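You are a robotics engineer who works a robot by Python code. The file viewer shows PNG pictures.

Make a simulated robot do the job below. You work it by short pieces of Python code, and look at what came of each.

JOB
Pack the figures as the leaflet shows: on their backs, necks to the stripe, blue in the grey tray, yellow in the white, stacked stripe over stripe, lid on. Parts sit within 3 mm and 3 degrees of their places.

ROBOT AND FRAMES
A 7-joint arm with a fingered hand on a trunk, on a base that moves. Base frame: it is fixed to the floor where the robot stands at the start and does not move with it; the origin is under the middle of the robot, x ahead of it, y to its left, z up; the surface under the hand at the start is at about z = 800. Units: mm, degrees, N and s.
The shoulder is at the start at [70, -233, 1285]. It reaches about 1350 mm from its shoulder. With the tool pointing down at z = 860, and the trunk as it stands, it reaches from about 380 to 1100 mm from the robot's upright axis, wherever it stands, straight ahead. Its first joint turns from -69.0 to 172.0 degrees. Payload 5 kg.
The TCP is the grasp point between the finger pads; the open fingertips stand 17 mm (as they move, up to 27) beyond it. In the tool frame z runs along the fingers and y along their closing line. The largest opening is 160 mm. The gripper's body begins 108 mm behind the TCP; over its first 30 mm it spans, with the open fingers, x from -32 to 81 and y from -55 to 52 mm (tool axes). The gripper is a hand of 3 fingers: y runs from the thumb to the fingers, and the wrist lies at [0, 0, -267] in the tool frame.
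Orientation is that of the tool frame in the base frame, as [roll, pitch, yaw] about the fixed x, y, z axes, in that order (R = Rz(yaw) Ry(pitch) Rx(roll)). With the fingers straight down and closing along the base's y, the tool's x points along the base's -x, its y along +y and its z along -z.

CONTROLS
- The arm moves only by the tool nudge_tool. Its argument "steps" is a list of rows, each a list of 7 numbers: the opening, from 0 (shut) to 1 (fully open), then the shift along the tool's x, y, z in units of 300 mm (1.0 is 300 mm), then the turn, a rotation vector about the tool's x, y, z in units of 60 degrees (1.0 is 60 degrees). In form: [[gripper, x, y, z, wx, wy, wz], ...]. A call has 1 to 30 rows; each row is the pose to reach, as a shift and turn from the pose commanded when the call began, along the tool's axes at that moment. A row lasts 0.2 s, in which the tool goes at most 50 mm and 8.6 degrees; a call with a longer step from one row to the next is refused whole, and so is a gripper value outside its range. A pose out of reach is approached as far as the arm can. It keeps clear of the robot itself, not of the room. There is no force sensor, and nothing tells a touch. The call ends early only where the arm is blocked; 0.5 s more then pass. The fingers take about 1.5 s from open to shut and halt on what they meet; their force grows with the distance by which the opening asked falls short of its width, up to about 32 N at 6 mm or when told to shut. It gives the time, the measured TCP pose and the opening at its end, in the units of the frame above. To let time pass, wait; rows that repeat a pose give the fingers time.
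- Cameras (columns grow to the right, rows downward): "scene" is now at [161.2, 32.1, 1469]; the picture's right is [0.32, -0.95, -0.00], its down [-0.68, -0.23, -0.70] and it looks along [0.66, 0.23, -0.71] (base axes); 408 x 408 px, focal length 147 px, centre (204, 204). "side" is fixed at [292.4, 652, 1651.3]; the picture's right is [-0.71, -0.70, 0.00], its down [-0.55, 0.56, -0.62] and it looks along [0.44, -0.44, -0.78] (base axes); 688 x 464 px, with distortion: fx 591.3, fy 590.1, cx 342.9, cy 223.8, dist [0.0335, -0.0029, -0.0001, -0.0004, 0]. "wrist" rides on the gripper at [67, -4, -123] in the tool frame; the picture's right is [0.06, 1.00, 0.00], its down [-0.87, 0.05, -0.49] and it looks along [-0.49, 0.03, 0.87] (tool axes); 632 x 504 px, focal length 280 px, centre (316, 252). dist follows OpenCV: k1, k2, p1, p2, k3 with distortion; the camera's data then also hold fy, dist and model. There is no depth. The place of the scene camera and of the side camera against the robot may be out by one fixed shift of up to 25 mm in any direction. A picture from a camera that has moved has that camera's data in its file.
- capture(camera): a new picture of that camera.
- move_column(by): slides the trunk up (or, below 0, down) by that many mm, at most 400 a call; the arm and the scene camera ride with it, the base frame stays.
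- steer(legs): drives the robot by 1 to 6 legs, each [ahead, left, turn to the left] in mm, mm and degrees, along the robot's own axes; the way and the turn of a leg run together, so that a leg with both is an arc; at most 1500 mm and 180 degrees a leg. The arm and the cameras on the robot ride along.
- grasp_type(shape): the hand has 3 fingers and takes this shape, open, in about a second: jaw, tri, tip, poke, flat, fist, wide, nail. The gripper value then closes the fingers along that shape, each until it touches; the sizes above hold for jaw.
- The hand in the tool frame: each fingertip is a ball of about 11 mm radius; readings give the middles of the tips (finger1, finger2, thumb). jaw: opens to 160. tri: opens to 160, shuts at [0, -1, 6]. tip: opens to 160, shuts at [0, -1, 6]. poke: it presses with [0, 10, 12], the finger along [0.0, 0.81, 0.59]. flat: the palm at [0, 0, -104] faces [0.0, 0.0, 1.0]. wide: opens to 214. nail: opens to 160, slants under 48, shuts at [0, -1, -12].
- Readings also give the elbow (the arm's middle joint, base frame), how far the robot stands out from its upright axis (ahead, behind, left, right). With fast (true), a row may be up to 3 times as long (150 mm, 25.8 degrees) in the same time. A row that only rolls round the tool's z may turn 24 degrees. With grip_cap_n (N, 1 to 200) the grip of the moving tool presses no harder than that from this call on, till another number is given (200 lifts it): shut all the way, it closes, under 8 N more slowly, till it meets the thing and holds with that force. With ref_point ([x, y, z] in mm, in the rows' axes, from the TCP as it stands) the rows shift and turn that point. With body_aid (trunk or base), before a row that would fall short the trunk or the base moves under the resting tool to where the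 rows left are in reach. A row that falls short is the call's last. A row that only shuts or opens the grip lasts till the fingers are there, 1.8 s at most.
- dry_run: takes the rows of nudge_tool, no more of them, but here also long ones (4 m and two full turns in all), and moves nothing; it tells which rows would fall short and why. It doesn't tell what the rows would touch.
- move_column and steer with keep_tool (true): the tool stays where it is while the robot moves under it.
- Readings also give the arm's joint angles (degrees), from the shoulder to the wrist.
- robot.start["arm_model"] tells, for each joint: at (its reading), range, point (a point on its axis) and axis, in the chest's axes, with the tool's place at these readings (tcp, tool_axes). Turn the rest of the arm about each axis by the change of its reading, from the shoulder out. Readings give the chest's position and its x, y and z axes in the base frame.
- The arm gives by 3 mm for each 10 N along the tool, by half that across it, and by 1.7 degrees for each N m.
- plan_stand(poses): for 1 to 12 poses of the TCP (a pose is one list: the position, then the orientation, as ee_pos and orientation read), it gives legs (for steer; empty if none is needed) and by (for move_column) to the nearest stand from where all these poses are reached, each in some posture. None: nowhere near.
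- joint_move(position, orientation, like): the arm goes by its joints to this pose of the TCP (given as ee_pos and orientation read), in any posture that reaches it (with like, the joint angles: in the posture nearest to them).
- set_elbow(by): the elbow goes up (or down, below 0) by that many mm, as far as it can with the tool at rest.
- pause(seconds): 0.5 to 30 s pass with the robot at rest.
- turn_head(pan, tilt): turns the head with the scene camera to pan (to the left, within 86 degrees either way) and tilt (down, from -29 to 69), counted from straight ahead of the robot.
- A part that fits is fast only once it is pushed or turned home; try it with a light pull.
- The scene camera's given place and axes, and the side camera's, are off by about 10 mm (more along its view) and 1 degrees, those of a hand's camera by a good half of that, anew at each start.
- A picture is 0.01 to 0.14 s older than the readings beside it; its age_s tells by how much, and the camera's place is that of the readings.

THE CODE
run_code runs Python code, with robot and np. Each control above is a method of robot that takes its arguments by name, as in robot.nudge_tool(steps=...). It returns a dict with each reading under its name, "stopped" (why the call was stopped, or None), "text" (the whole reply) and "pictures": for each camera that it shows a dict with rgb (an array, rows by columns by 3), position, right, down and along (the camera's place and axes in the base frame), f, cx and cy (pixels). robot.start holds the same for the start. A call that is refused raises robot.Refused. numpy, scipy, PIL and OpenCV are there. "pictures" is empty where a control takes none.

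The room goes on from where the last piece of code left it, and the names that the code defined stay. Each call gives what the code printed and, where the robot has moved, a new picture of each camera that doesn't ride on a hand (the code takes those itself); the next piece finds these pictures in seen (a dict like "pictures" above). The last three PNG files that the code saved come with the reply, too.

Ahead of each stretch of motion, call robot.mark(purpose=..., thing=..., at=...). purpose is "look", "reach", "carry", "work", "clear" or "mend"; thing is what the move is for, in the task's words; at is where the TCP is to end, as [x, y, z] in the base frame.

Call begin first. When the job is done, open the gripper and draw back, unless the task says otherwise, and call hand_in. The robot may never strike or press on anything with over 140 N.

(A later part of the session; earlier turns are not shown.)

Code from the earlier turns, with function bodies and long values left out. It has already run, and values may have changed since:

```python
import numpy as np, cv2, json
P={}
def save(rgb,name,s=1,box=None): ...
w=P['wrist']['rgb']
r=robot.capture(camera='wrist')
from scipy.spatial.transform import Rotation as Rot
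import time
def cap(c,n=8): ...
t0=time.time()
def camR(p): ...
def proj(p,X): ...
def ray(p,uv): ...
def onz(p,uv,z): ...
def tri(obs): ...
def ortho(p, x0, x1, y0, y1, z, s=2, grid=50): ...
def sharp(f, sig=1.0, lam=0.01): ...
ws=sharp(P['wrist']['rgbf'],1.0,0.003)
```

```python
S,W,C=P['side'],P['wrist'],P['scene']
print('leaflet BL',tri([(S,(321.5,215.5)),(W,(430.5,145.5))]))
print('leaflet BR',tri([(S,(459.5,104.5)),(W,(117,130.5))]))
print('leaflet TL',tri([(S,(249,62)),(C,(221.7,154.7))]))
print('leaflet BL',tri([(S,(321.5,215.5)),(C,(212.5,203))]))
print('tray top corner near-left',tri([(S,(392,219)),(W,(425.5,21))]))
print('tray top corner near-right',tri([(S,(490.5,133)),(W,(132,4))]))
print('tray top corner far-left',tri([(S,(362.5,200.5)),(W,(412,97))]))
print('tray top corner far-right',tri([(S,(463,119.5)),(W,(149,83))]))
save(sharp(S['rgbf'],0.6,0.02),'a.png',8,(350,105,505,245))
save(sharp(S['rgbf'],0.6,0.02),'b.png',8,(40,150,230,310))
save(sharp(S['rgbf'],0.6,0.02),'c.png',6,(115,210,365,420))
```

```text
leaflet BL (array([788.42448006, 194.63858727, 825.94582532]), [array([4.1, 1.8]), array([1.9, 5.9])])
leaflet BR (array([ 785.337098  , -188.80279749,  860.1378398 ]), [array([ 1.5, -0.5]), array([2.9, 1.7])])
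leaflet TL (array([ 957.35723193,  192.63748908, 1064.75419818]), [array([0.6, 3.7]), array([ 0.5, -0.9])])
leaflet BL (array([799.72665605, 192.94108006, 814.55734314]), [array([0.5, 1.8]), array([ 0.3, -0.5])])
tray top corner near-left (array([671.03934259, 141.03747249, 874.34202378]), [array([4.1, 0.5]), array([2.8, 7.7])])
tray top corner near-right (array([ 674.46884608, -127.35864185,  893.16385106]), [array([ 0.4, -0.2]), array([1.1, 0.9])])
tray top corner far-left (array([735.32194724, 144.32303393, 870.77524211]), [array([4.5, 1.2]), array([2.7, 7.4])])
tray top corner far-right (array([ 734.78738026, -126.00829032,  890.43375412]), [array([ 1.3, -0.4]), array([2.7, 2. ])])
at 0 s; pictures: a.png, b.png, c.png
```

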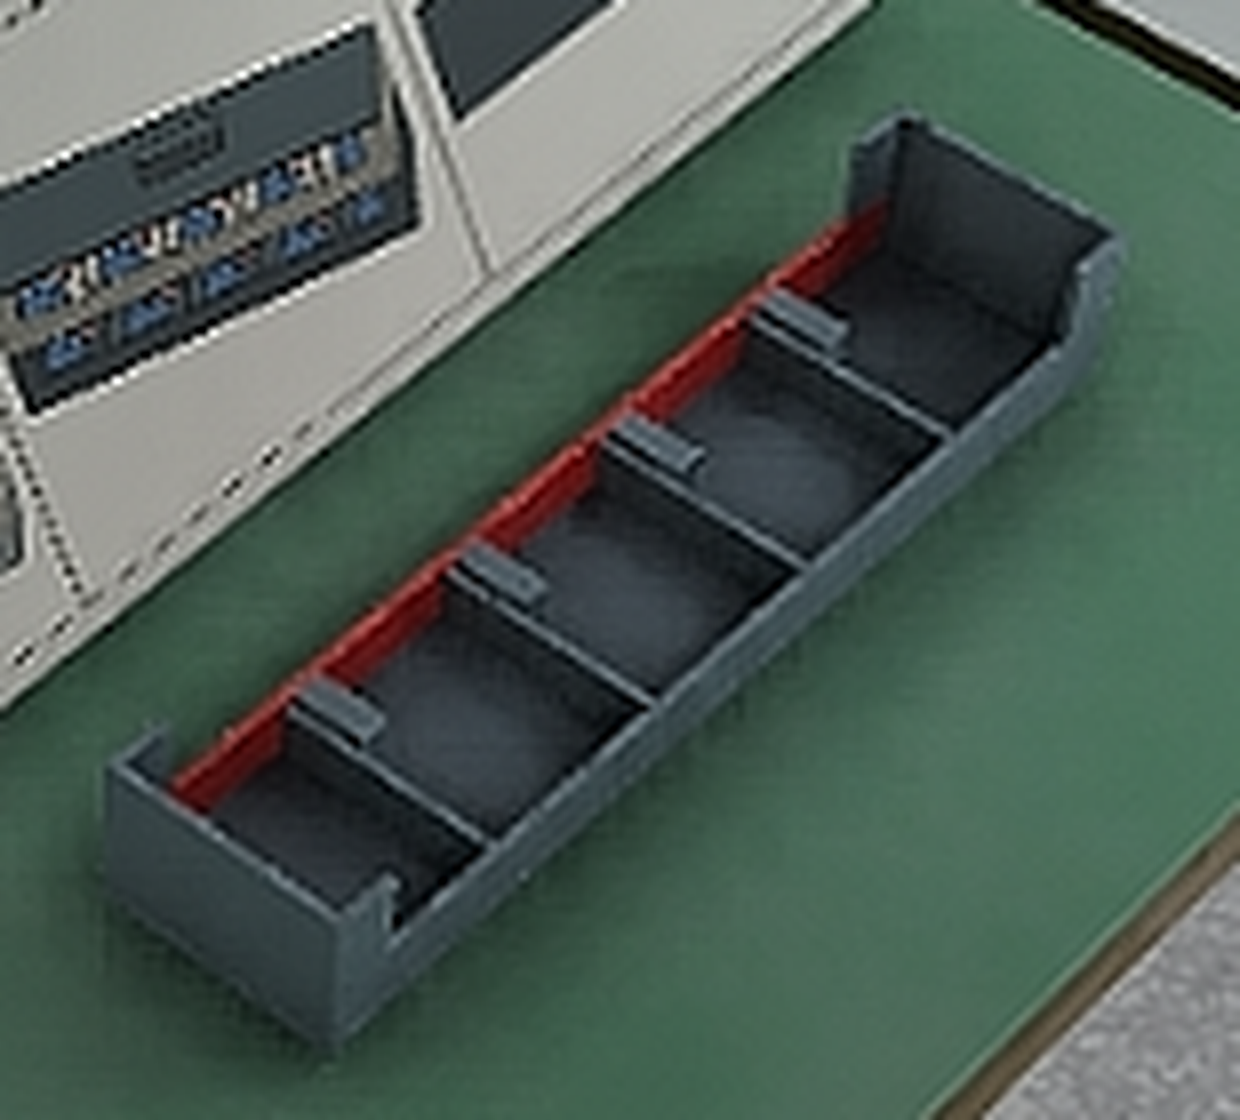

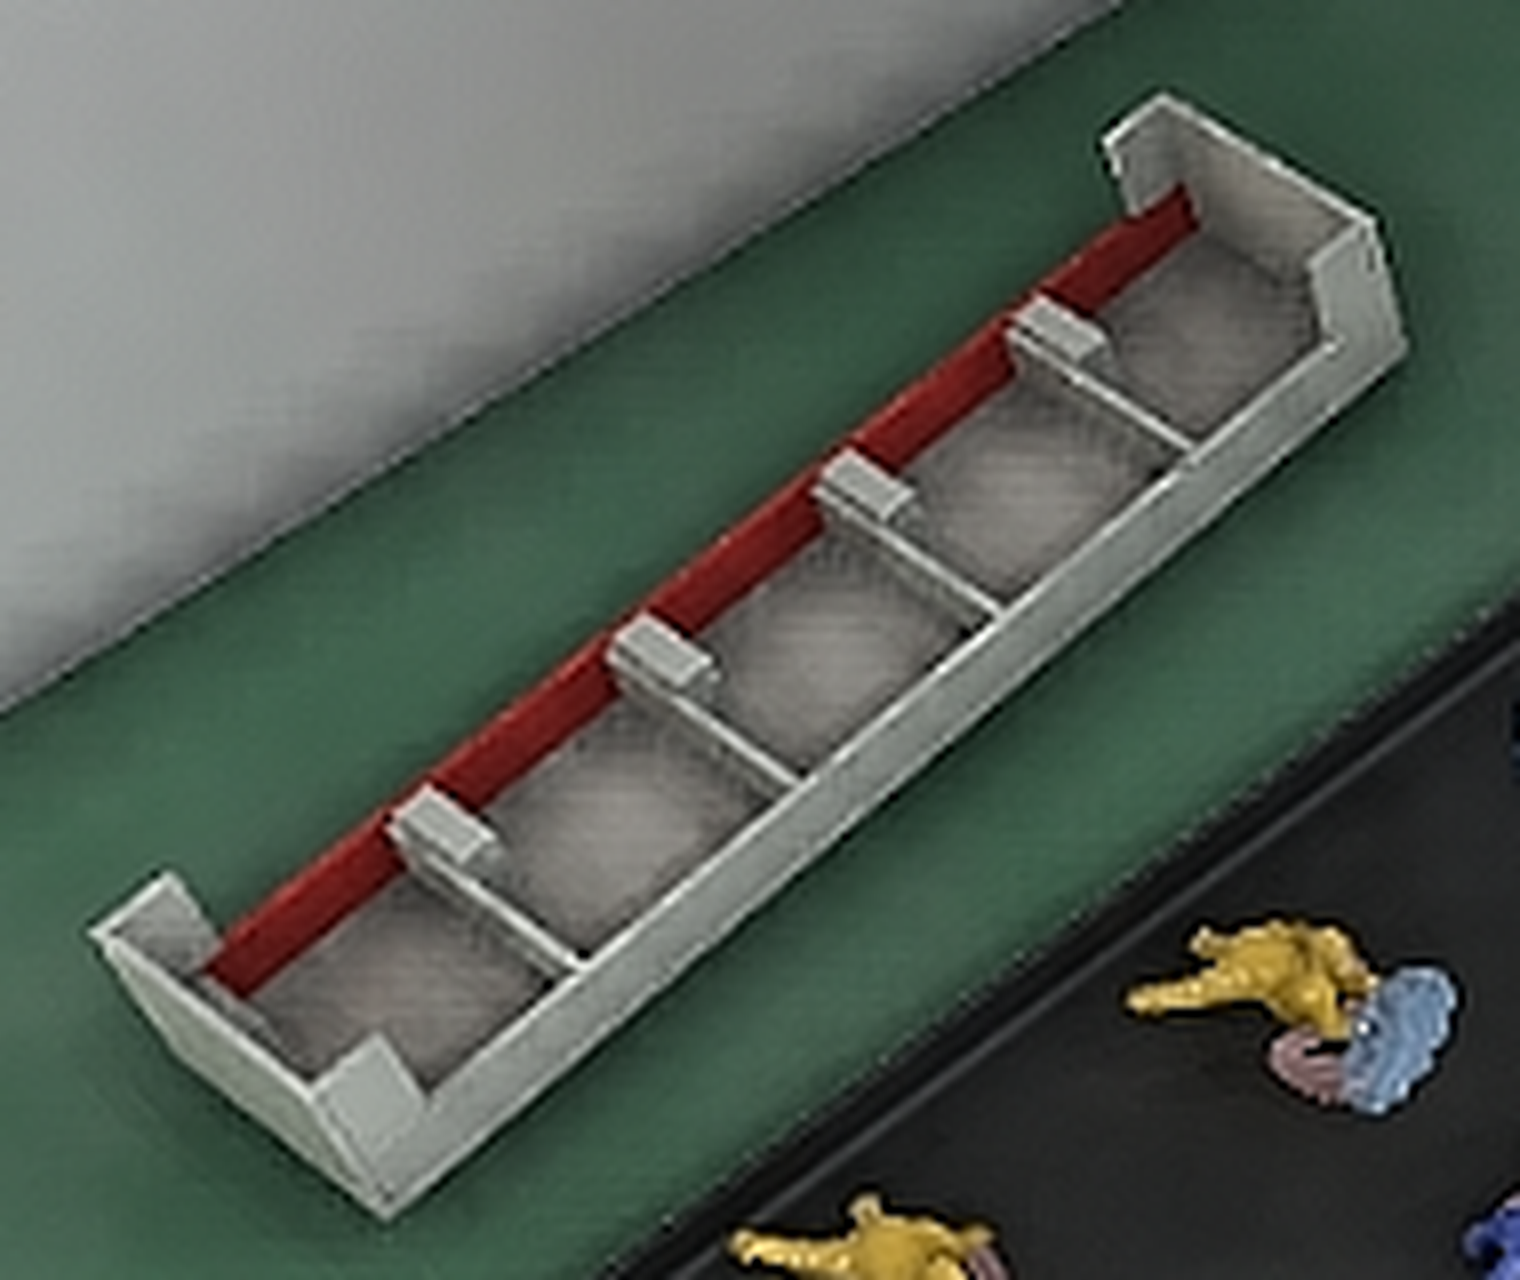

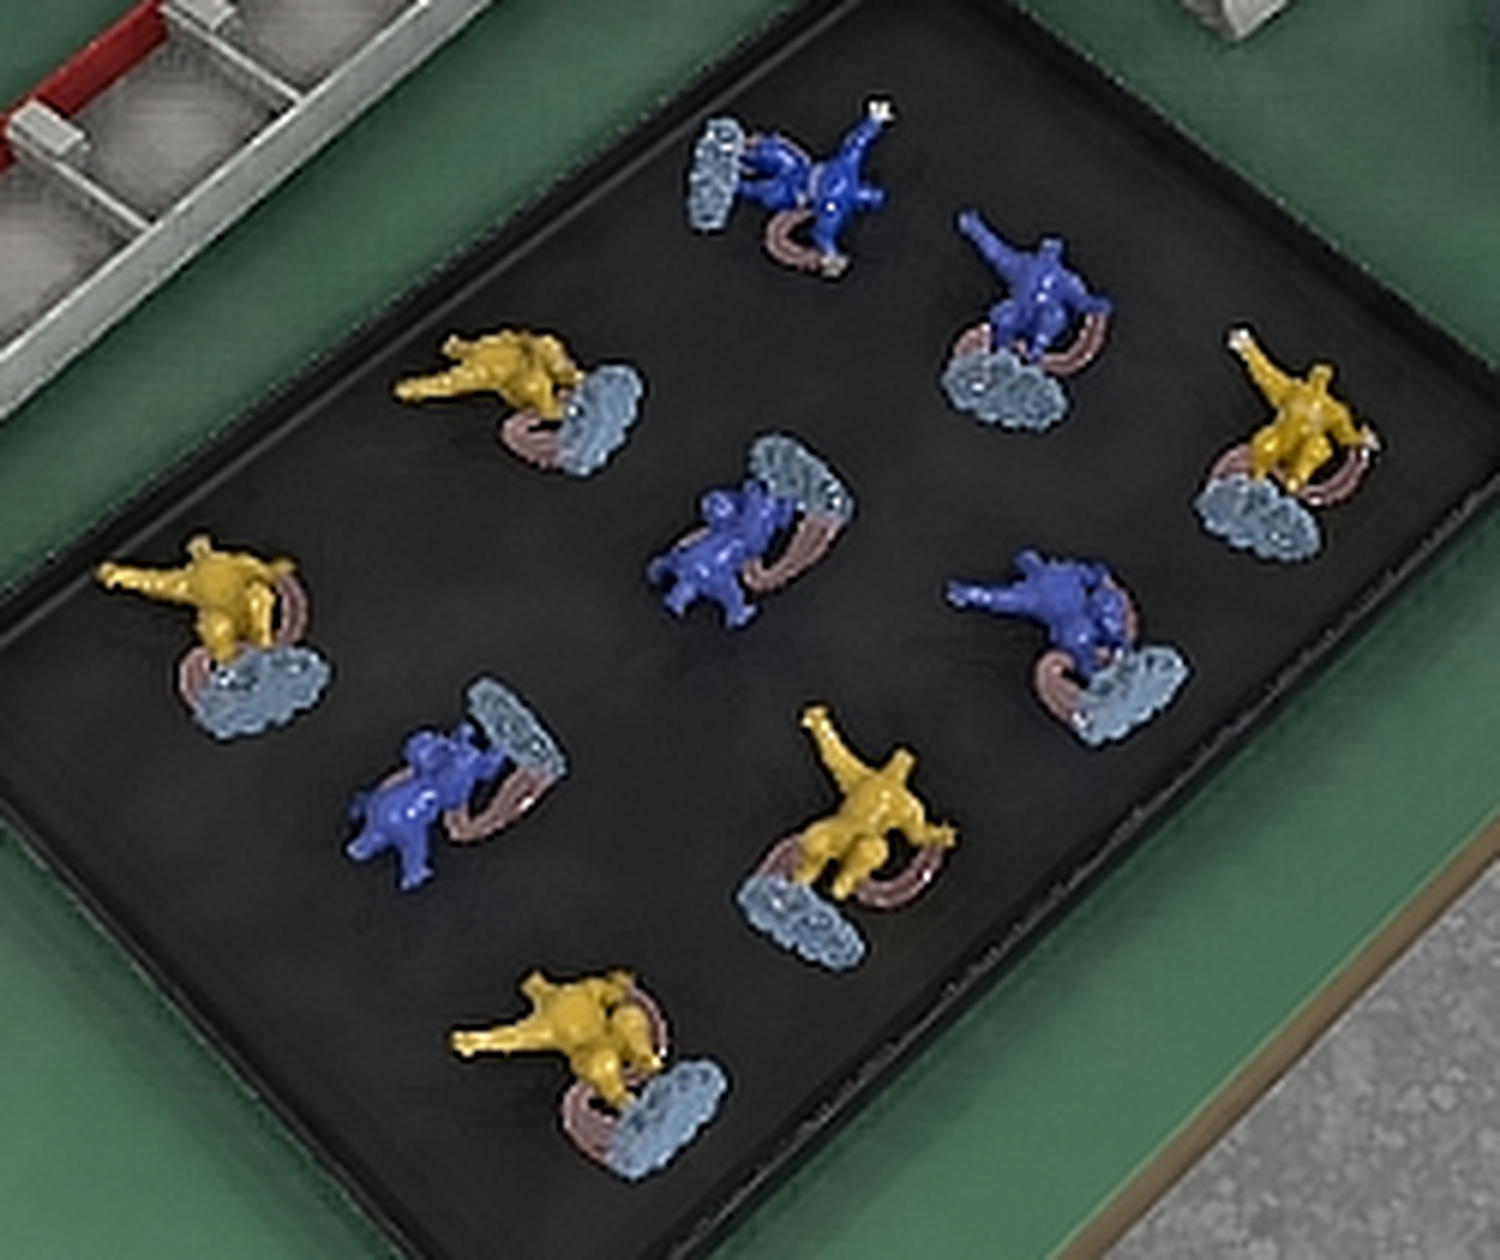

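```python
def Rrpy(o): return Rot.from_euler('xyz',o,degrees=True).as_matrix()
def rpy(R): return Rot.from_matrix(R).as_euler('xyz',degrees=True)
def Rz(a): return Rot.from_euler('z',a,degrees=True).as_matrix()
RD=Rrpy([180,0,180])
st={'p':np.array([800.3,41.1,1090.0]),'R':RD.copy(),'g':1.0,'last':robot.start}
LOG=[]
def make_rows(wps,vmax=40.,wmax=7.5,ease=True):
    """wps: list of (p,R,g[,vmax]); polyline with smooth speed, returns absolute poses"""
    pts=[(st['p'],st['R'],st['g'])]+[(np.array(w[0],float),w[1] if w[1] is not None else None,w[2]) for w in wps]
    for i in range(1,len(pts)):
        p,R,g=pts[i]; pts[i]=(p,R if R is not None else pts[i-1][1],g if g is not None else pts[i-1][2])
    segT=[]
    for i in range(1,len(pts)):
        v=wps[i-1][3] if len(wps[i-1])>3 else vmax
        d=np.linalg.norm(pts[i][0]-pts[i-1][0]); a=np.degrees(Rot.from_matrix(pts[i-1][1].T@pts[i][1]).magnitude())
        segT.append(max(d/v,a/wmax,1e-3))
    T=np.r_[0,np.cumsum(segT)]; tot=T[-1]
    if ease and tot>1.5:
        n=int(np.ceil(tot+1.0)); wts=np.ones(n); wts[0]=0.5; wts[-1]=0.5
    else:
        n=max(1,int(np.ceil(tot))); wts=np.ones(n)
    ts=np.cumsum(wts)/wts.sum()*tot
    out=[]
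    for t in ts:
        i=min(np.searchsorted(T,t-1e-9)-1,len(segT)-1); i=max(i,0); u=min(1,(t-T[i])/segT[i])
        p=pts[i][0]*(1-u)+pts[i+1][0]*u
        rv=Rot.from_matrix(pts[i][1].T@pts[i+1][1]).as_rotvec()
        out.append((p,pts[i][1]@Rot.from_rotvec(rv*u).as_matrix(),pts[i][2]*(1-u)+pts[i+1][2]*u))
    return out
def to_rows(poses):
    rows=[]
    for p,R,g in poses:
        d=st['R'].T@(p-st['p'])/300; w=np.degrees(Rot.from_matrix(st['R'].T@R).as_rotvec())/60
        rows.append([float(np.clip(g,0,1))]+[float(x) for x in d]+[float(x) for x in w])
    return rows
def brief(r):
    ks=['t','ee_pos','orientation','width','fingertips','joint angles','stopped']
    print({k:r.get(k) for k in ks})
def run(poses,quiet=False,**kw):
    r=None
    while poses:
        chunk,poses=poses[:30],poses[30:]
        r=robot.nudge_tool(steps=to_rows(chunk),**kw)
        st['p'],st['R'],st['g']=chunk[-1][0].copy(),chunk[-1][1].copy(),chunk[-1][2]
        st['last']=r; LOG.append((st['p'].copy(),st['R'].copy(),st['g'],{k:v for k,v in r.items() if k!='pictures'}))
        if r['stopped']:
            print('STOPPED',r['text']); break
    if not quiet:
        brief(r); print('err',np.round(np.array(r['ee_pos'])-st['p'],2),np.round(np.degrees(Rot.from_matrix(Rrpy(r['orientation'])@st['R'].T).as_rotvec()),2))
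    return r
def go(wps,vmax=40.,wmax=7.5,**kw): return run(make_rows(wps,vmax,wmax),**kw)
def dry(wps): 
    ps=make_rows(wps,45,8)
    if len(ps)>30: ps=[ps[int(i)] for i in np.linspace(0,len(ps)-1,30)]
    print(robot.dry_run(steps=to_rows(ps))['text'])
V={}
def shot(name,c='wrist',n=8):
    p=cap(c,n); r=st['last']; p['ee']=np.array(r['ee_pos']); p['Ree']=Rrpy(r['orientation']); p['tips']=np.array(r['fingertips']); p['cmd']=(st['p'].copy(),st['R'].copy()); p['width']=r['width']
    V[name]=p; return p
for c,n in(('wrist','w0'),('side','s0'),('scene','c0')):
    p=P[c]; r=robot.start; p['ee']=np.array(r['ee_pos']); p['Ree']=Rrpy(r['orientation']); p['tips']=np.array(r['fingertips']); V[n]=p
dry([([745,200,1030],RD,1.0)])
robot.mark(purpose='reach',thing='blue figure',at=[745,200,1030])
r=go([([745,200,1030],RD,1.0)])
print(r['text'])
p=shot('w1'); save(sharp(p['rgbf'],0.9,0.005)[::-1,::-1],'a.png',2.4)
```

```text
every row is in reach
fingertips at the last pose, as now bent (base frame): [[728.0, 291.0, 1024.0], [758.0, 291.0, 1024.0], [743.0, 109.0, 1026.0]]
{'t': 2.4, 'ee_pos': [739.9, 200.9, 1034.0], 'orientation': [179.9, -0.1, -180.0], 'width': 159.9, 'fingertips': [[15.0, 89.8, 6.4], [-14.5, 90.8, 5.4], [0.4, -92.9, 5.4]], 'joint angles': [115.2, -0.7, -111.6, 87.9, -68.9, 25.7, 88.7], 'stopped': None}
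err [-5.1  0.9  4. ] [ 0.1  0.1 -0. ]
t: 2.4
ee_pos: [739.9, 200.9, 1034.0]
orientation: [179.9, -0.1, -180.0]
width: 159.9
shape: jaw
fingertips: [[15.0, 89.8, 6.4], [-14.5, 90.8, 5.4], [0.4, -92.9, 5.4]]
joint angles: [115.2, -0.7, -111.6, 87.9, -68.9, 25.7, 88.7]
elbow: [581.9, -192.0, 1509.3]
joints allow a turn about the tool's z of: [90.0, -220.0]
trunk travel left (down, up): [-675.0, 265.0]
robot x, y, heading: [-2.3, 2.2, 0.0]
stands out: [792.0, 280.0, 303.0, 311.0]
chest position: [6.7, -0.5, 1282.3]
chest axes: [[1.0, 0.0001, -0.0049], [-0.0001, 1.0, 0.001], [0.0049, -0.001, 1.0]]
head pan, tilt: [18.8, 45.2]
at 2 s; pictures: scene, side, a.png
```

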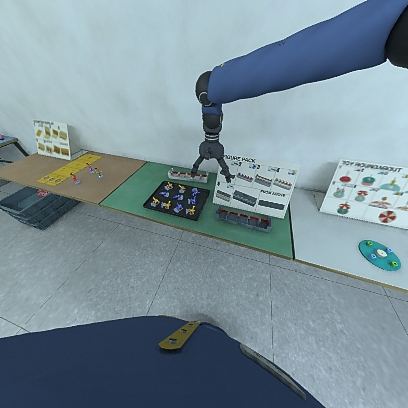

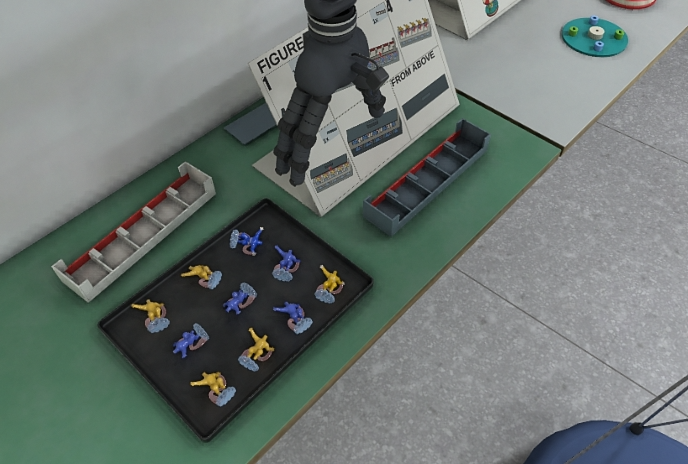

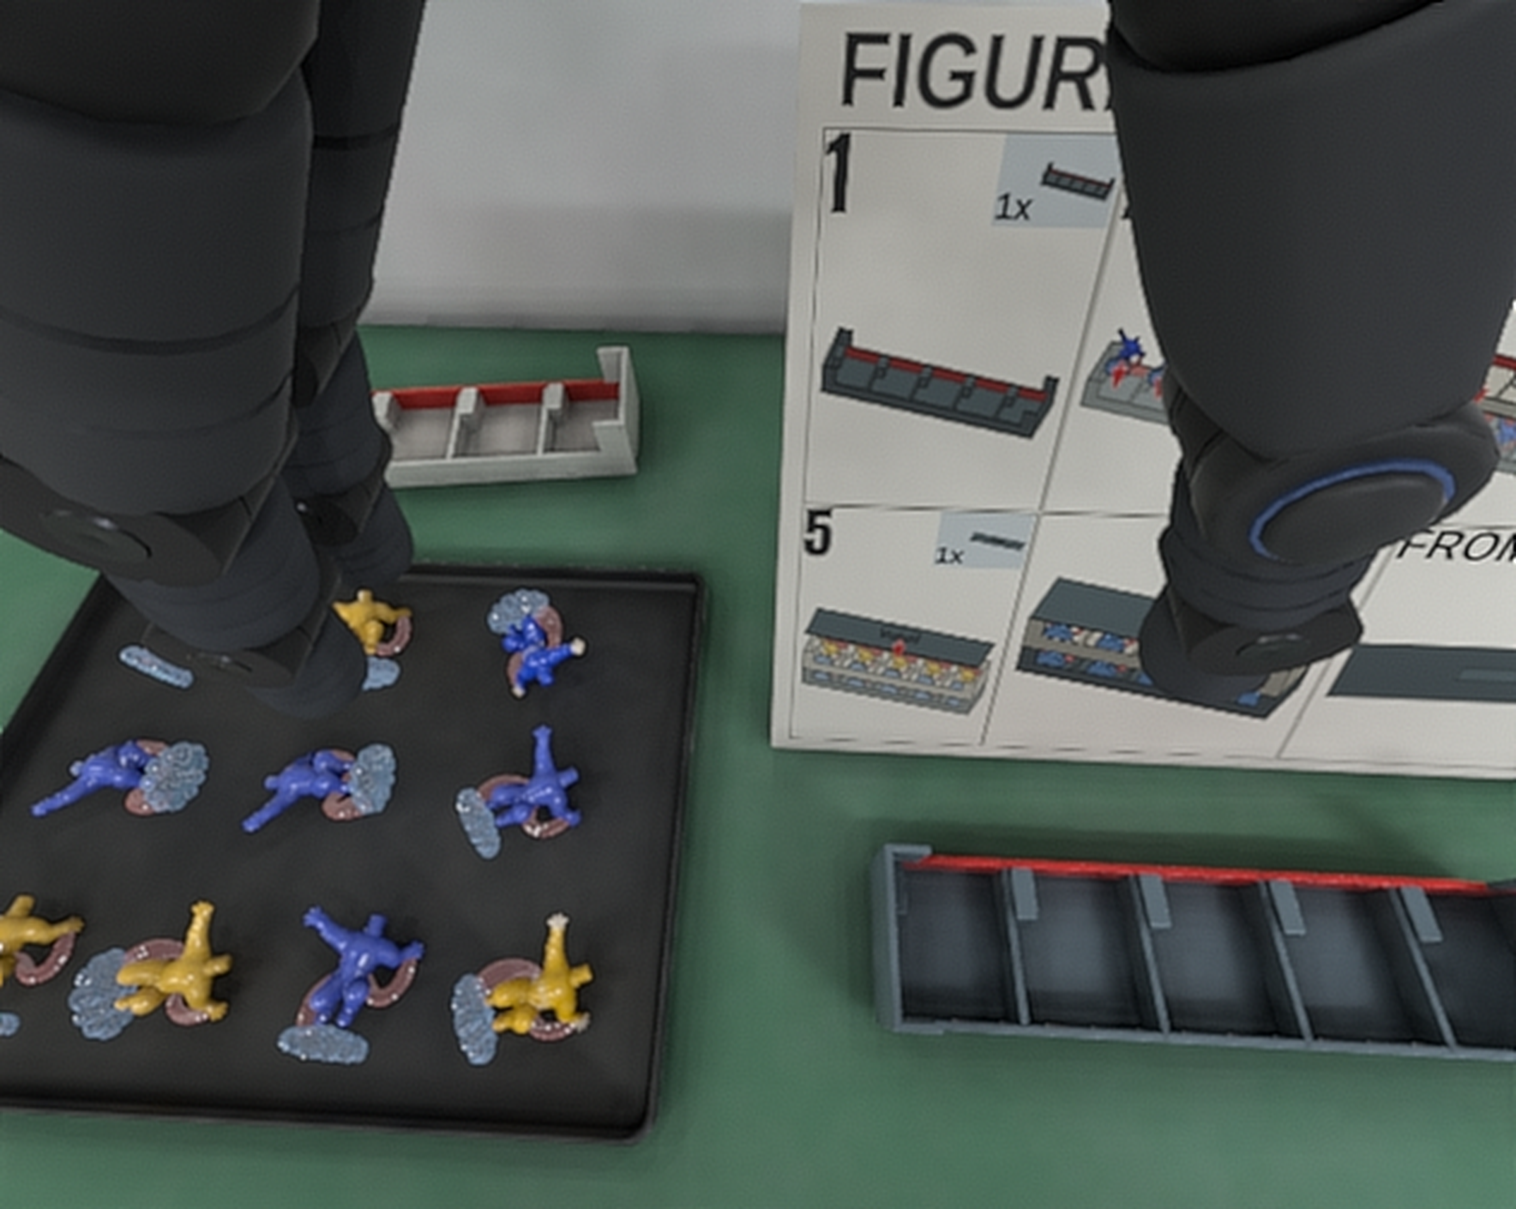

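```python
for n in ['w0','w1']:
    p=V[n]; print(n,p['position'],p['Ree'].T@(p['position']-p['ee']), np.round(camR(p)@p['Ree'],4))
print(robot.dry_run(steps=[[1,0,0,0,0,0,0]]))
print([m for m in dir(robot) if not m.startswith('_')])
```

```text
w0 [ 732.9   36.5 1213.4] [  67.61527086   -4.6        -123.28217692] [[ 0.0629  0.998  -0.0013]
 [-0.8692  0.0541 -0.4915]
 [-0.4905  0.032   0.8709]]
w1 [ 673.7  195.3 1157.8] [  66.41597082   -5.3841218  -123.69385616] [[ 6.230e-02  9.981e-01  3.000e-04]
 [-8.694e-01  5.440e-02 -4.911e-01]
 [-4.901e-01  3.030e-02  8.711e-01]]
{'stopped': None, 'text': 'every row is in reach\nfingertips at the last pose, as now bent (base frame): [[728.0, 291.0, 1025.0], [758.0, 291.0, 1025.0], [743.0, 109.0, 1026.0]]', 'every row is in reach': '', 'fingertips at the last pose, as now bent (base frame)': [[728.0, 291.0, 1025.0], [758.0, 291.0, 1025.0], [743.0, 109.0, 1026.0]], 'pictures': {}}
['Refused', 'start']
at 2 s; pictures: scene, side
```

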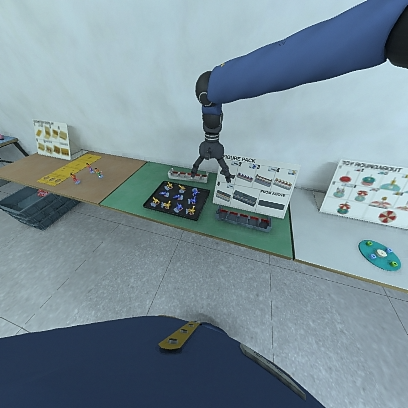

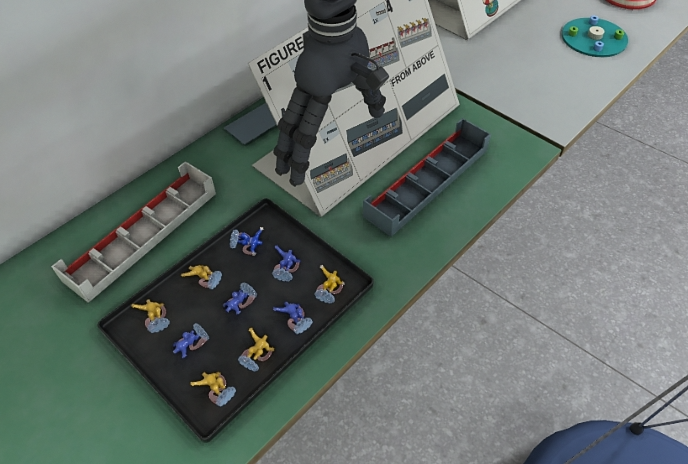

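```python
st['p']=np.array([743.,200.,1031.])
robot.mark(purpose='reach',thing='blue figure',at=[705,385,940])
r=go([([705,385,940],RD,0.85)])
print(robot.dry_run(steps=[[0.85,0,0,0,0,0,0]])['text'])
p=shot('w2',n=12); print(p['position'],p['Ree'].T@(p['position']-p['ee'])); save(sharp(p['rgbf'],0.9,0.005)[::-1,::-1],'a.png',2.4)
q=shot('s2','side',4)
```

```text
{'t': 4.9, 'ee_pos': [701.9, 385.2, 940.0], 'orientation': [180.0, -0.1, -180.0], 'width': 134.8, 'fingertips': [[14.6, 79.1, 6.0], [-14.9, 79.6, 5.9], [0.3, -80.3, 3.9]], 'joint angles': [107.5, -19.6, -113.0, 70.6, -67.6, 24.8, 91.8], 'stopped': None}
err [-3.1  0.2  0. ] [-0.   0.1  0. ]
every row is in reach
fingertips at the last pose, as now bent (base frame): [[690.0, 465.0, 934.0], [720.0, 465.0, 934.0], [705.0, 306.0, 936.0]]
[ 635.9  380.6 1062. ] [  66.21282954   -4.6        -121.88462251]
at 5 s; pictures: scene, side, a.png
```

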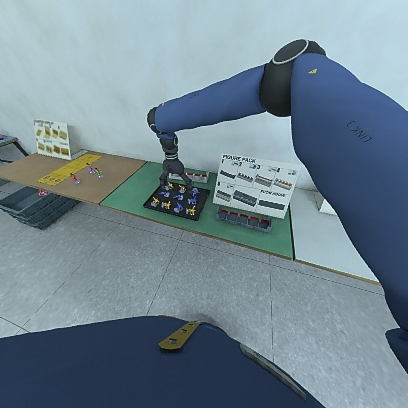

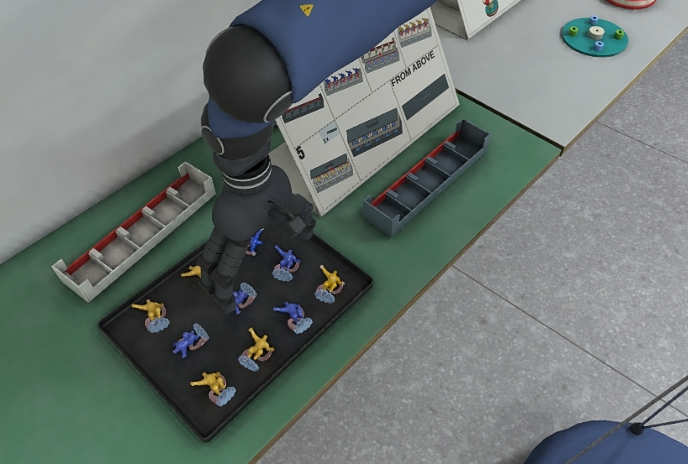

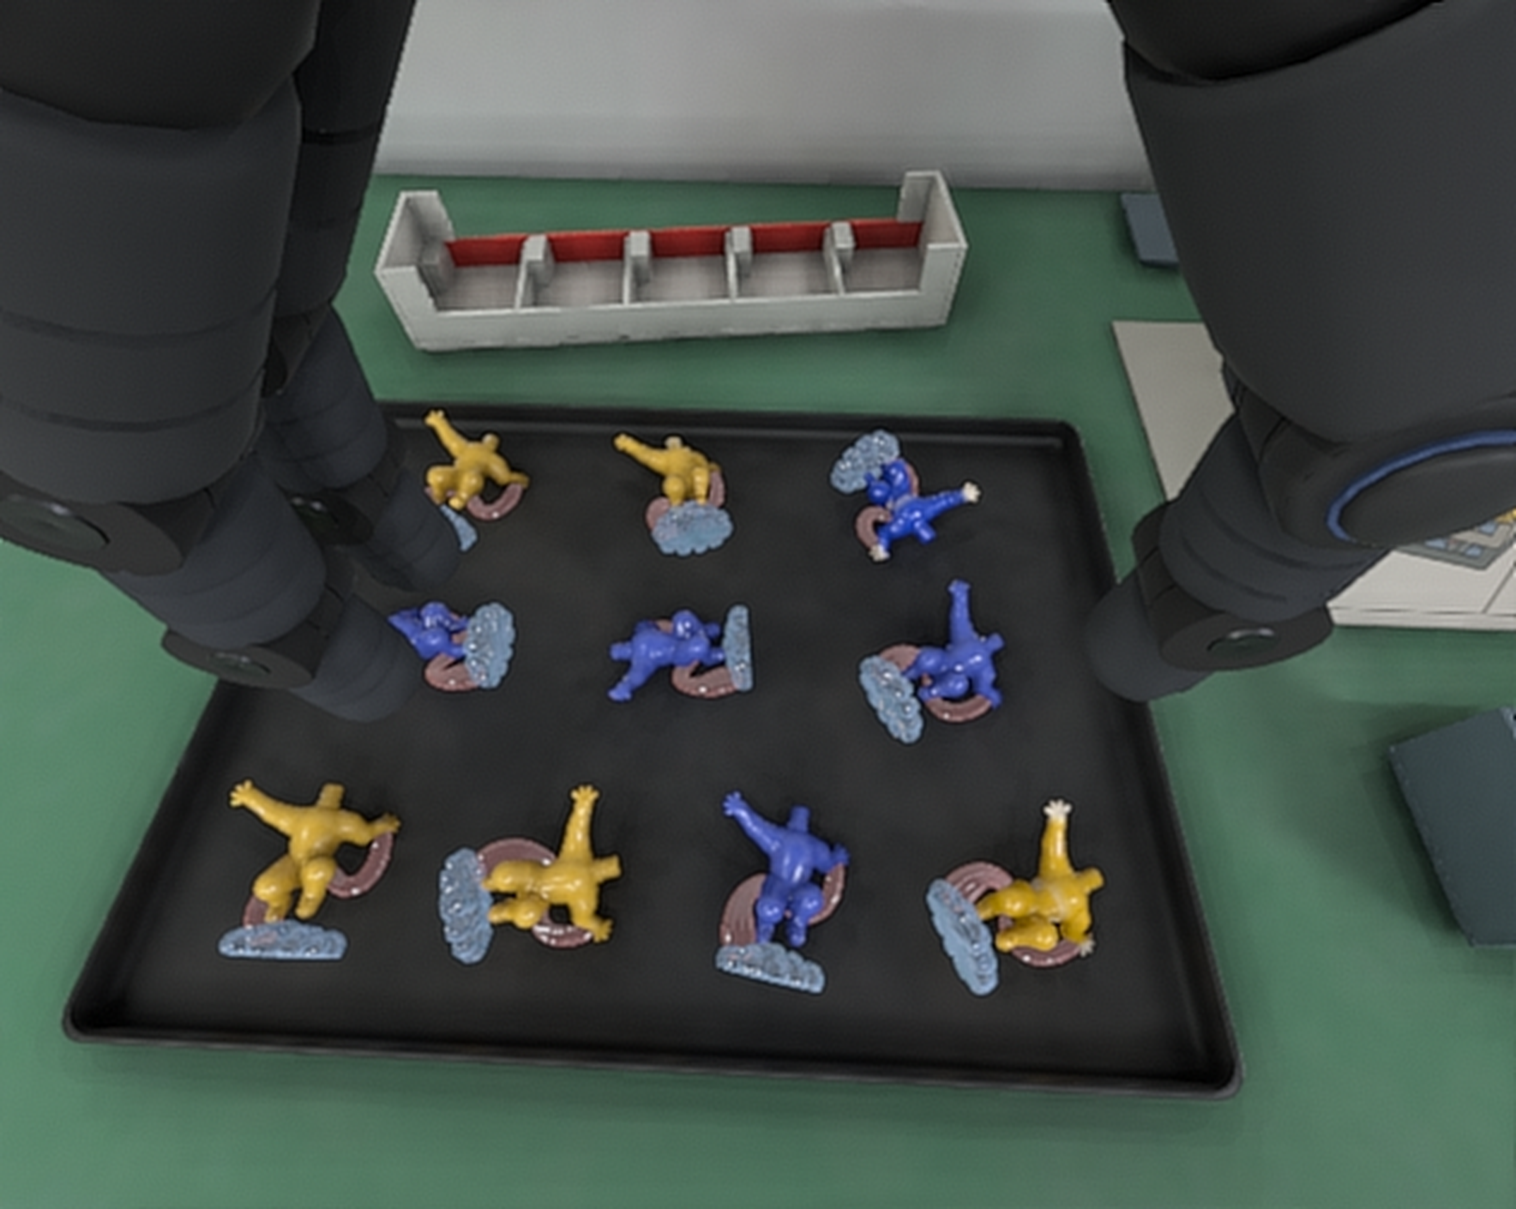

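```python
p=V['w2']; p['sh']=sharp(p['rgbf'],0.9,0.004)
im=p['sh'][::-1,::-1]
save(im,'a.png',8,(80,315,280,415))
save(im,'b.png',8,(280,315,480,425))
save(im,'c.png',6,(155,160,435,315))
```

```text
at 5 s; pictures: a.png, b.png, c.png
```

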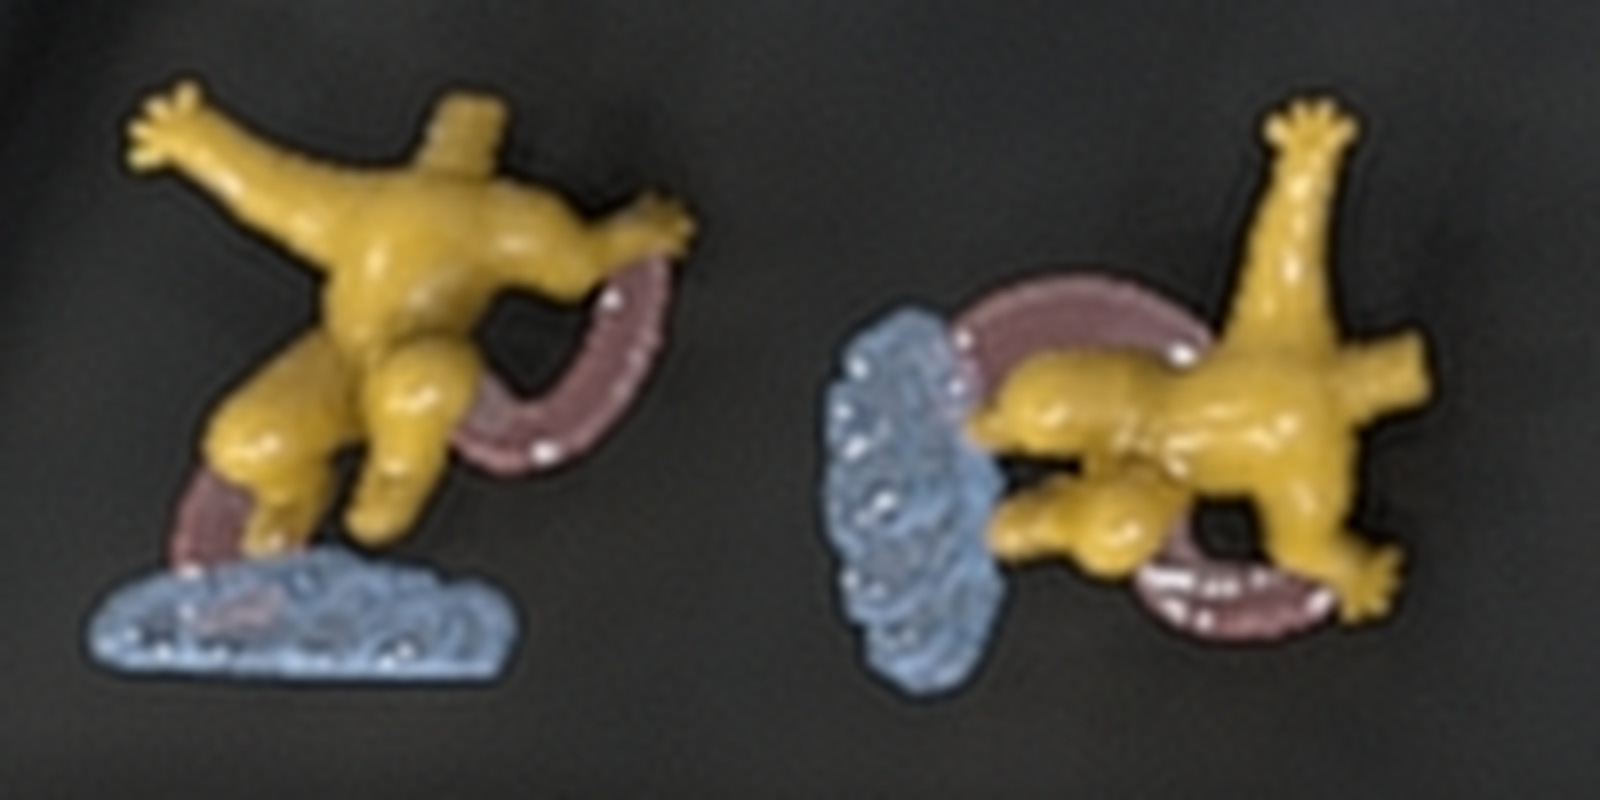

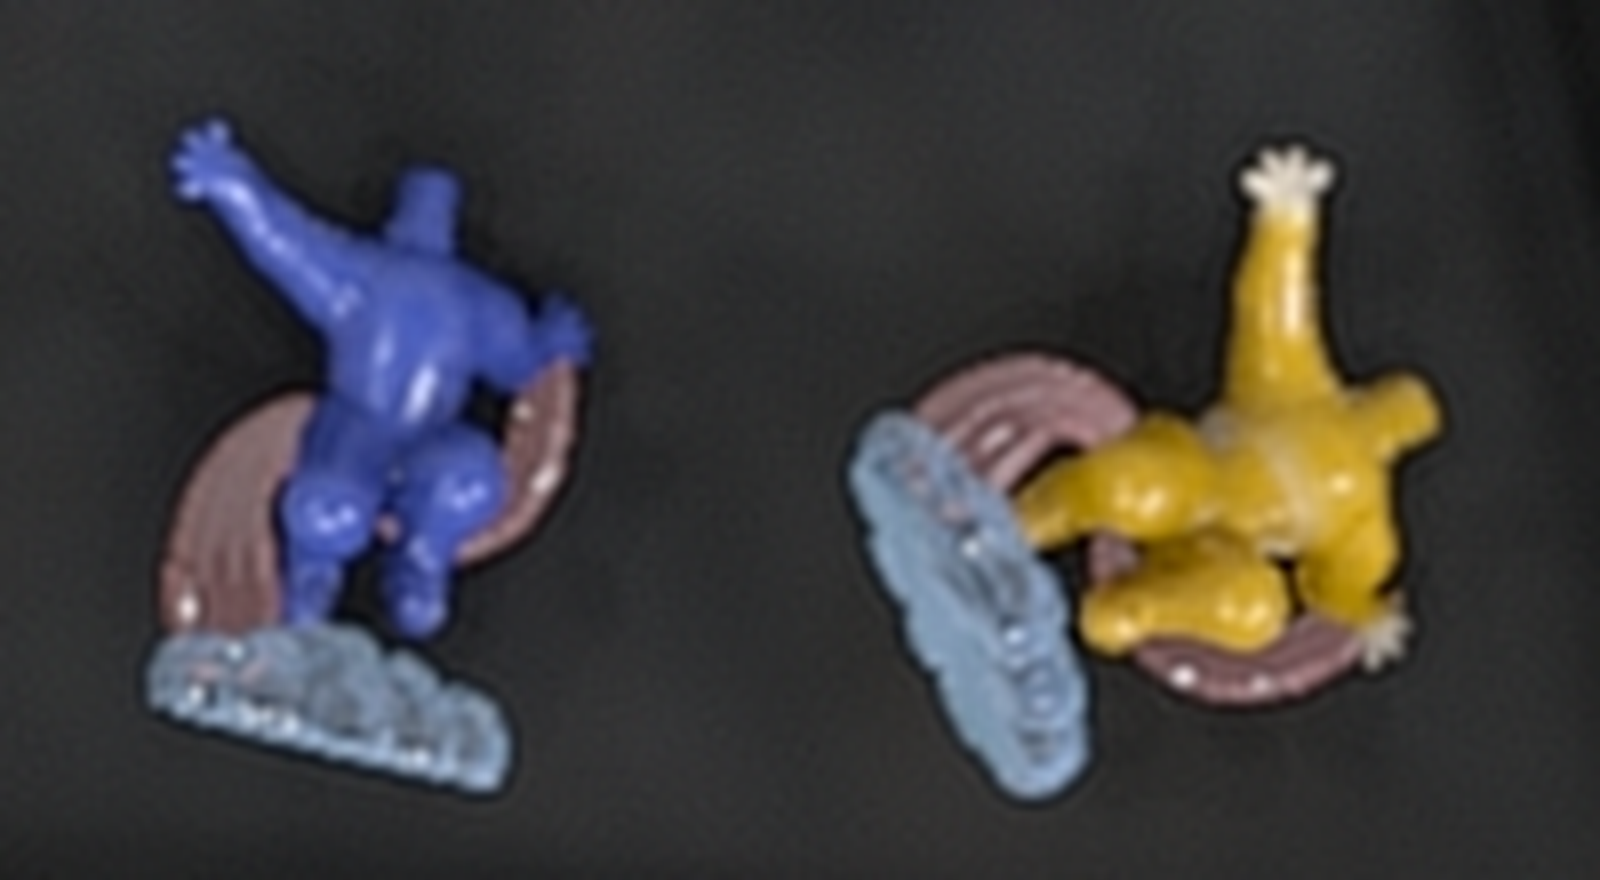

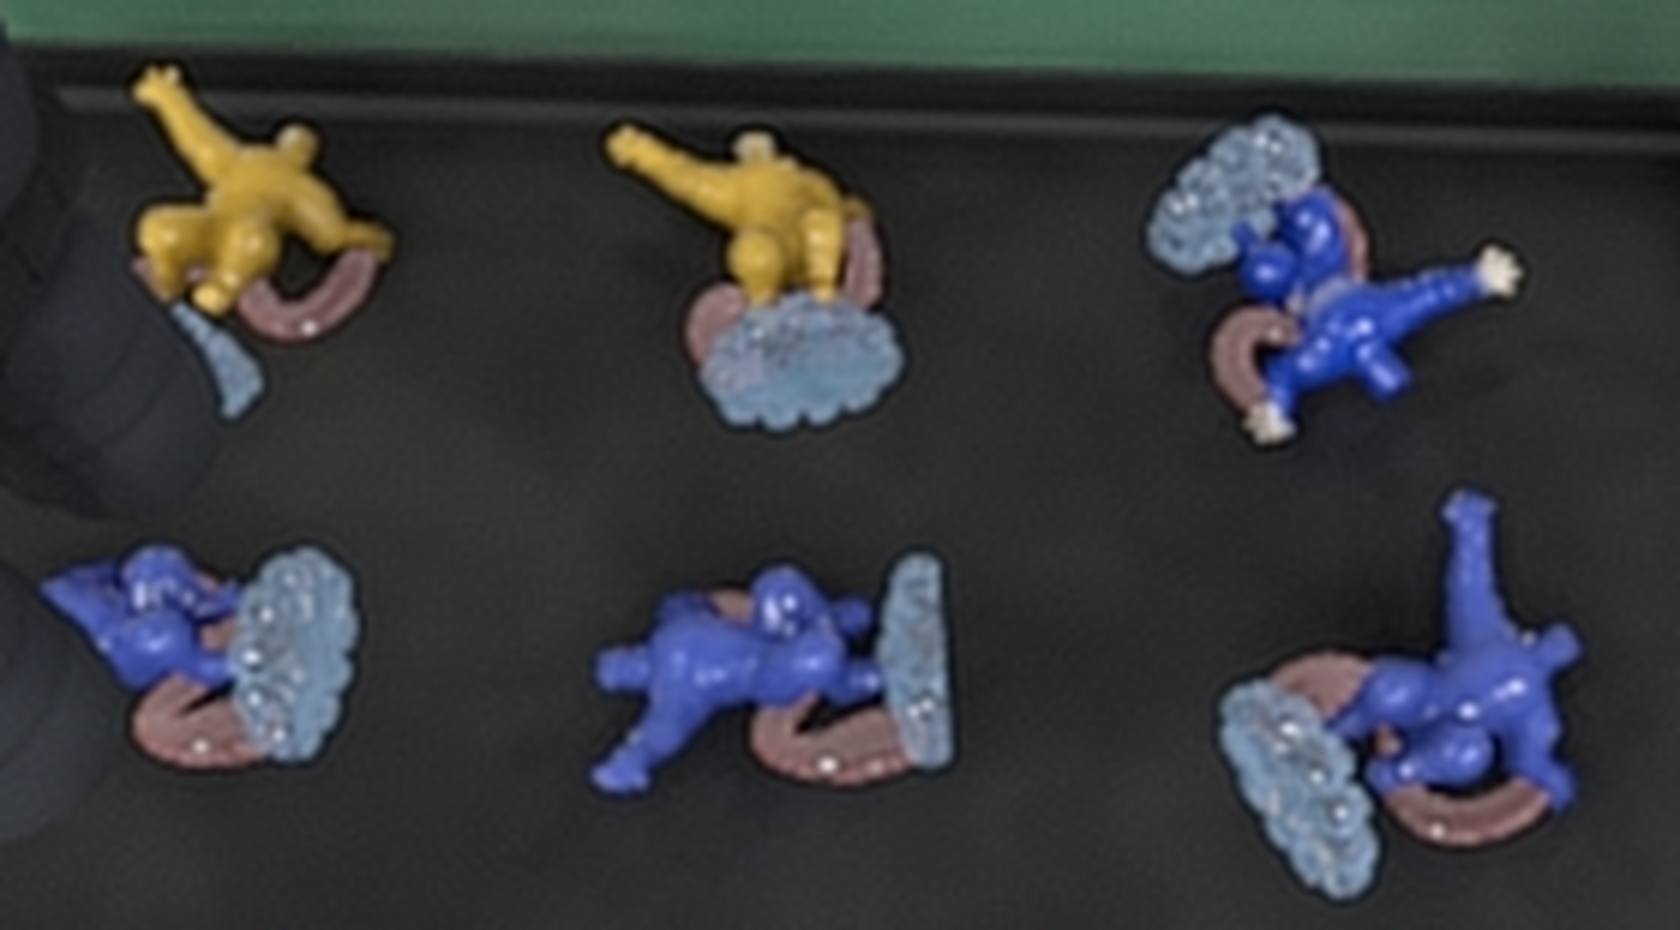

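```python
def fl(box,s):  # flipped wrist crop -> continuous px
    return lambda x,y:(632-(box[0]+x/s),504-(box[1]+y/s))
def nf(box,s): return lambda x,y:(box[0]+x/s,box[1]+y/s)
KO=[]
def addk(view,f,d):
    for fig,kk in d.items():
        for k,xy in kk.items(): KO.append((view,fig,k,np.array(f(*xy))))
addk('w2',fl((80,315),8),{'Y1':dict(RH=(165,135),LH=(660,225),NK=(475,108),BC=(305,625)),'Y2':dict(RH=(1310,130),LH=(1370,580),NK=(1415,370),BC=(915,500))})
addk('w2',fl((280,315),8),{'B1':dict(RH=(205,165),LH=(562,330),NK=(430,180),BC=(335,710)),'Y3':dict(RH=(1288,180),LH=(1385,635),NK=(1420,405),BC=(970,605))})
addk('w2',fl((155,160),6),{'Y4':dict(RH=(158,88),LH=(372,238),NK=(298,138)),'Y5':dict(RH=(628,145),LH=(858,208),NK=(756,143),BC=(802,362)),'B5':dict(RH=(1498,272),LH=(1268,422),NK=(1390,383),BC=(1235,195)),'B2':dict(BC=(295,655)),'B3':dict(RH=(620,778),NK=(605,668),BC=(918,662)),'B4':dict(RH=(1468,508),LH=(1555,785),NK=(1565,642),BC=(1302,785))})
addk('s0',nf((115,210),6),{'B5':dict(RH=(878,110),LH=(835,265),NK=(878,198),BC=(715,175)),'B4':dict(RH=(968,220),LH=(1102,305),NK=(1052,243),BC=(1005,390)),'Y3':dict(RH=(1240,340),LH=(1370,440),NK=(1322,372),BC=(1258,518)),'Y5':dict(RH=(408,388),NK=(452,345),BC=(600,420)),'B3':dict(RH=(738,615),NK=(675,605),LH=(660,572),BC=(803,482)),'B1':dict(RH=(962,597),NK=(1025,560),BC=(1135,695)),'Y4':dict(RH=(110,573),NK=(200,543),LH=(283,570),BC=(262,692)),'B2':dict(RH=(415,875),NK=(357,850),BC=(517,728)),'Y2':dict(RH=(815,715),NK=(903,757),LH=(943,835),BC=(802,920)),'Y1':dict(RH=(465,1043),NK=(533,980),LH=(622,980),BC=(668,1120))})
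addk('w1',fl((0,0),2.4),{'B5':dict(RH=(578,647),LH=(519,690),NK=(548,681),BC=(519,611)),'B4':dict(RH=(542,733),LH=(573,818),NK=(576,775),BC=(478,822)),'B3':dict(RH=(251,825),BC=(375,780)),'B2':dict(RH=(39,807),BC=(175,778)),'Y2':dict(RH=(202,910),LH=(217,1012),NK=(229,963),BC=(100,995)),'B1':dict(RH=(314,916),LH=(418,950),NK=(379,917),BC=(323,1044)),'Y3':dict(RH=(557,922),LH=(582,1022),NK=(590,972),BC=(473,1020)),'Y1':dict(NK=(24,899),LH=(76,925)),'Y5':dict(LH=(405,614),NK=(363,594))})
addk('w0',fl((0,270),6),{'Y5':dict(RH=(158,178),NK=(304,152),LH=(412,192),BC=(262,355)),'B5':dict(RH=(757,299),LH=(637,393),NK=(686,381),BC=(665,200)),'B4':dict(RH=(631,520),LH=(708,712),NK=(708,608),BC=(460,735)),'B3':dict(BC=(238,625)),'B1':dict(NK=(180,975),LH=(285,1040)),'Y3':dict(RH=(569,992),LH=(632,1220),NK=(642,1110),BC=(352,1225))})
FIGS=['B1','B2','B3','B4','B5','Y1','Y2','Y3','Y4','Y5']
for fig in FIGS:
    o={}
    for k in ['RH','LH','NK','BC']:
        obs=[(V[v],uv) for v,f,kk,uv in KO if f==fig and kk==k and v[0]=='w']
        if len(obs)>1: X,res=tri(obs); o[k]=np.round(X,1).tolist(),float(np.abs(res).max())
    print(fig,o)
# zooms for tray corners
for n in ['w0','w1']: V[n]['sh']=sharp(V[n]['rgbf'],0.9,0.005)
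V['s0']['sh']=sharp(V['s0']['rgbf'],0.6,0.02)
save(V['w2']['sh'][::-1,::-1],'a.png',6,(145,60,415,160))
save(V['w1']['sh'][::-1,::-1],'b.png',6,(355,340,632,455))
save(V['w1']['sh'][::-1,::-1],'c.png',10,(145,135,280,215))
```

```text
B1 {'RH': ([686.7, 392.4, 833.6], 0.1), 'LH': ([677.0, 354.0, 810.5], 0.7), 'NK': ([688.5, 369.1, 824.7], 0.7), 'BC': ([639.7, 376.6, 822.3], 0.0)}
B2 {'BC': ([745.0, 494.3, 821.4], 0.4)}
B3 {'RH': ([722.8, 436.4, 834.3], 0.1), 'BC': ([750.2, 395.1, 820.9], 1.3)}
B4 {'RH': ([775.0, 310.4, 835.4], 0.7), 'LH': ([739.8, 293.6, 811.6], 0.3), 'NK': ([758.9, 293.5, 823.8], 0.8), 'BC': ([732.5, 335.8, 823.4], 0.5)}
B5 {'RH': ([822.7, 301.6, 835.9], 0.4), 'LH': ([805.2, 337.1, 812.6], 0.8), 'NK': ([806.5, 318.0, 824.6], 0.9), 'BC': ([849.0, 343.8, 822.1], 0.5)}
Y1 {'LH': ([677.4, 518.2, 808.8], 0.5), 'NK': ([685.8, 533.6, 824.1], 0.0)}
Y2 {'RH': ([686.3, 442.0, 834.8], 0.5), 'LH': ([647.5, 433.9, 811.4], 0.4), 'NK': ([666.6, 430.8, 820.4], 0.2), 'BC': ([651.3, 475.5, 827.2], 0.1)}
Y3 {'RH': ([691.3, 285.1, 835.7], 0.4), 'LH': ([653.6, 272.4, 811.8], 0.9), 'NK': ([673.0, 270.2, 824.0], 0.8), 'BC': ([652.4, 316.4, 823.7], 0.7)}
Y4 {}
Y5 {'RH': ([842.0, 454.3, 836.0], 0.0), 'LH': ([849.1, 414.7, 812.7], 0.7), 'NK': ([853.4, 434.0, 825.5], 0.2), 'BC': ([805.9, 420.2, 823.1], 0.0)}
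at 5 s; pictures: a.png, b.png, c.png
```

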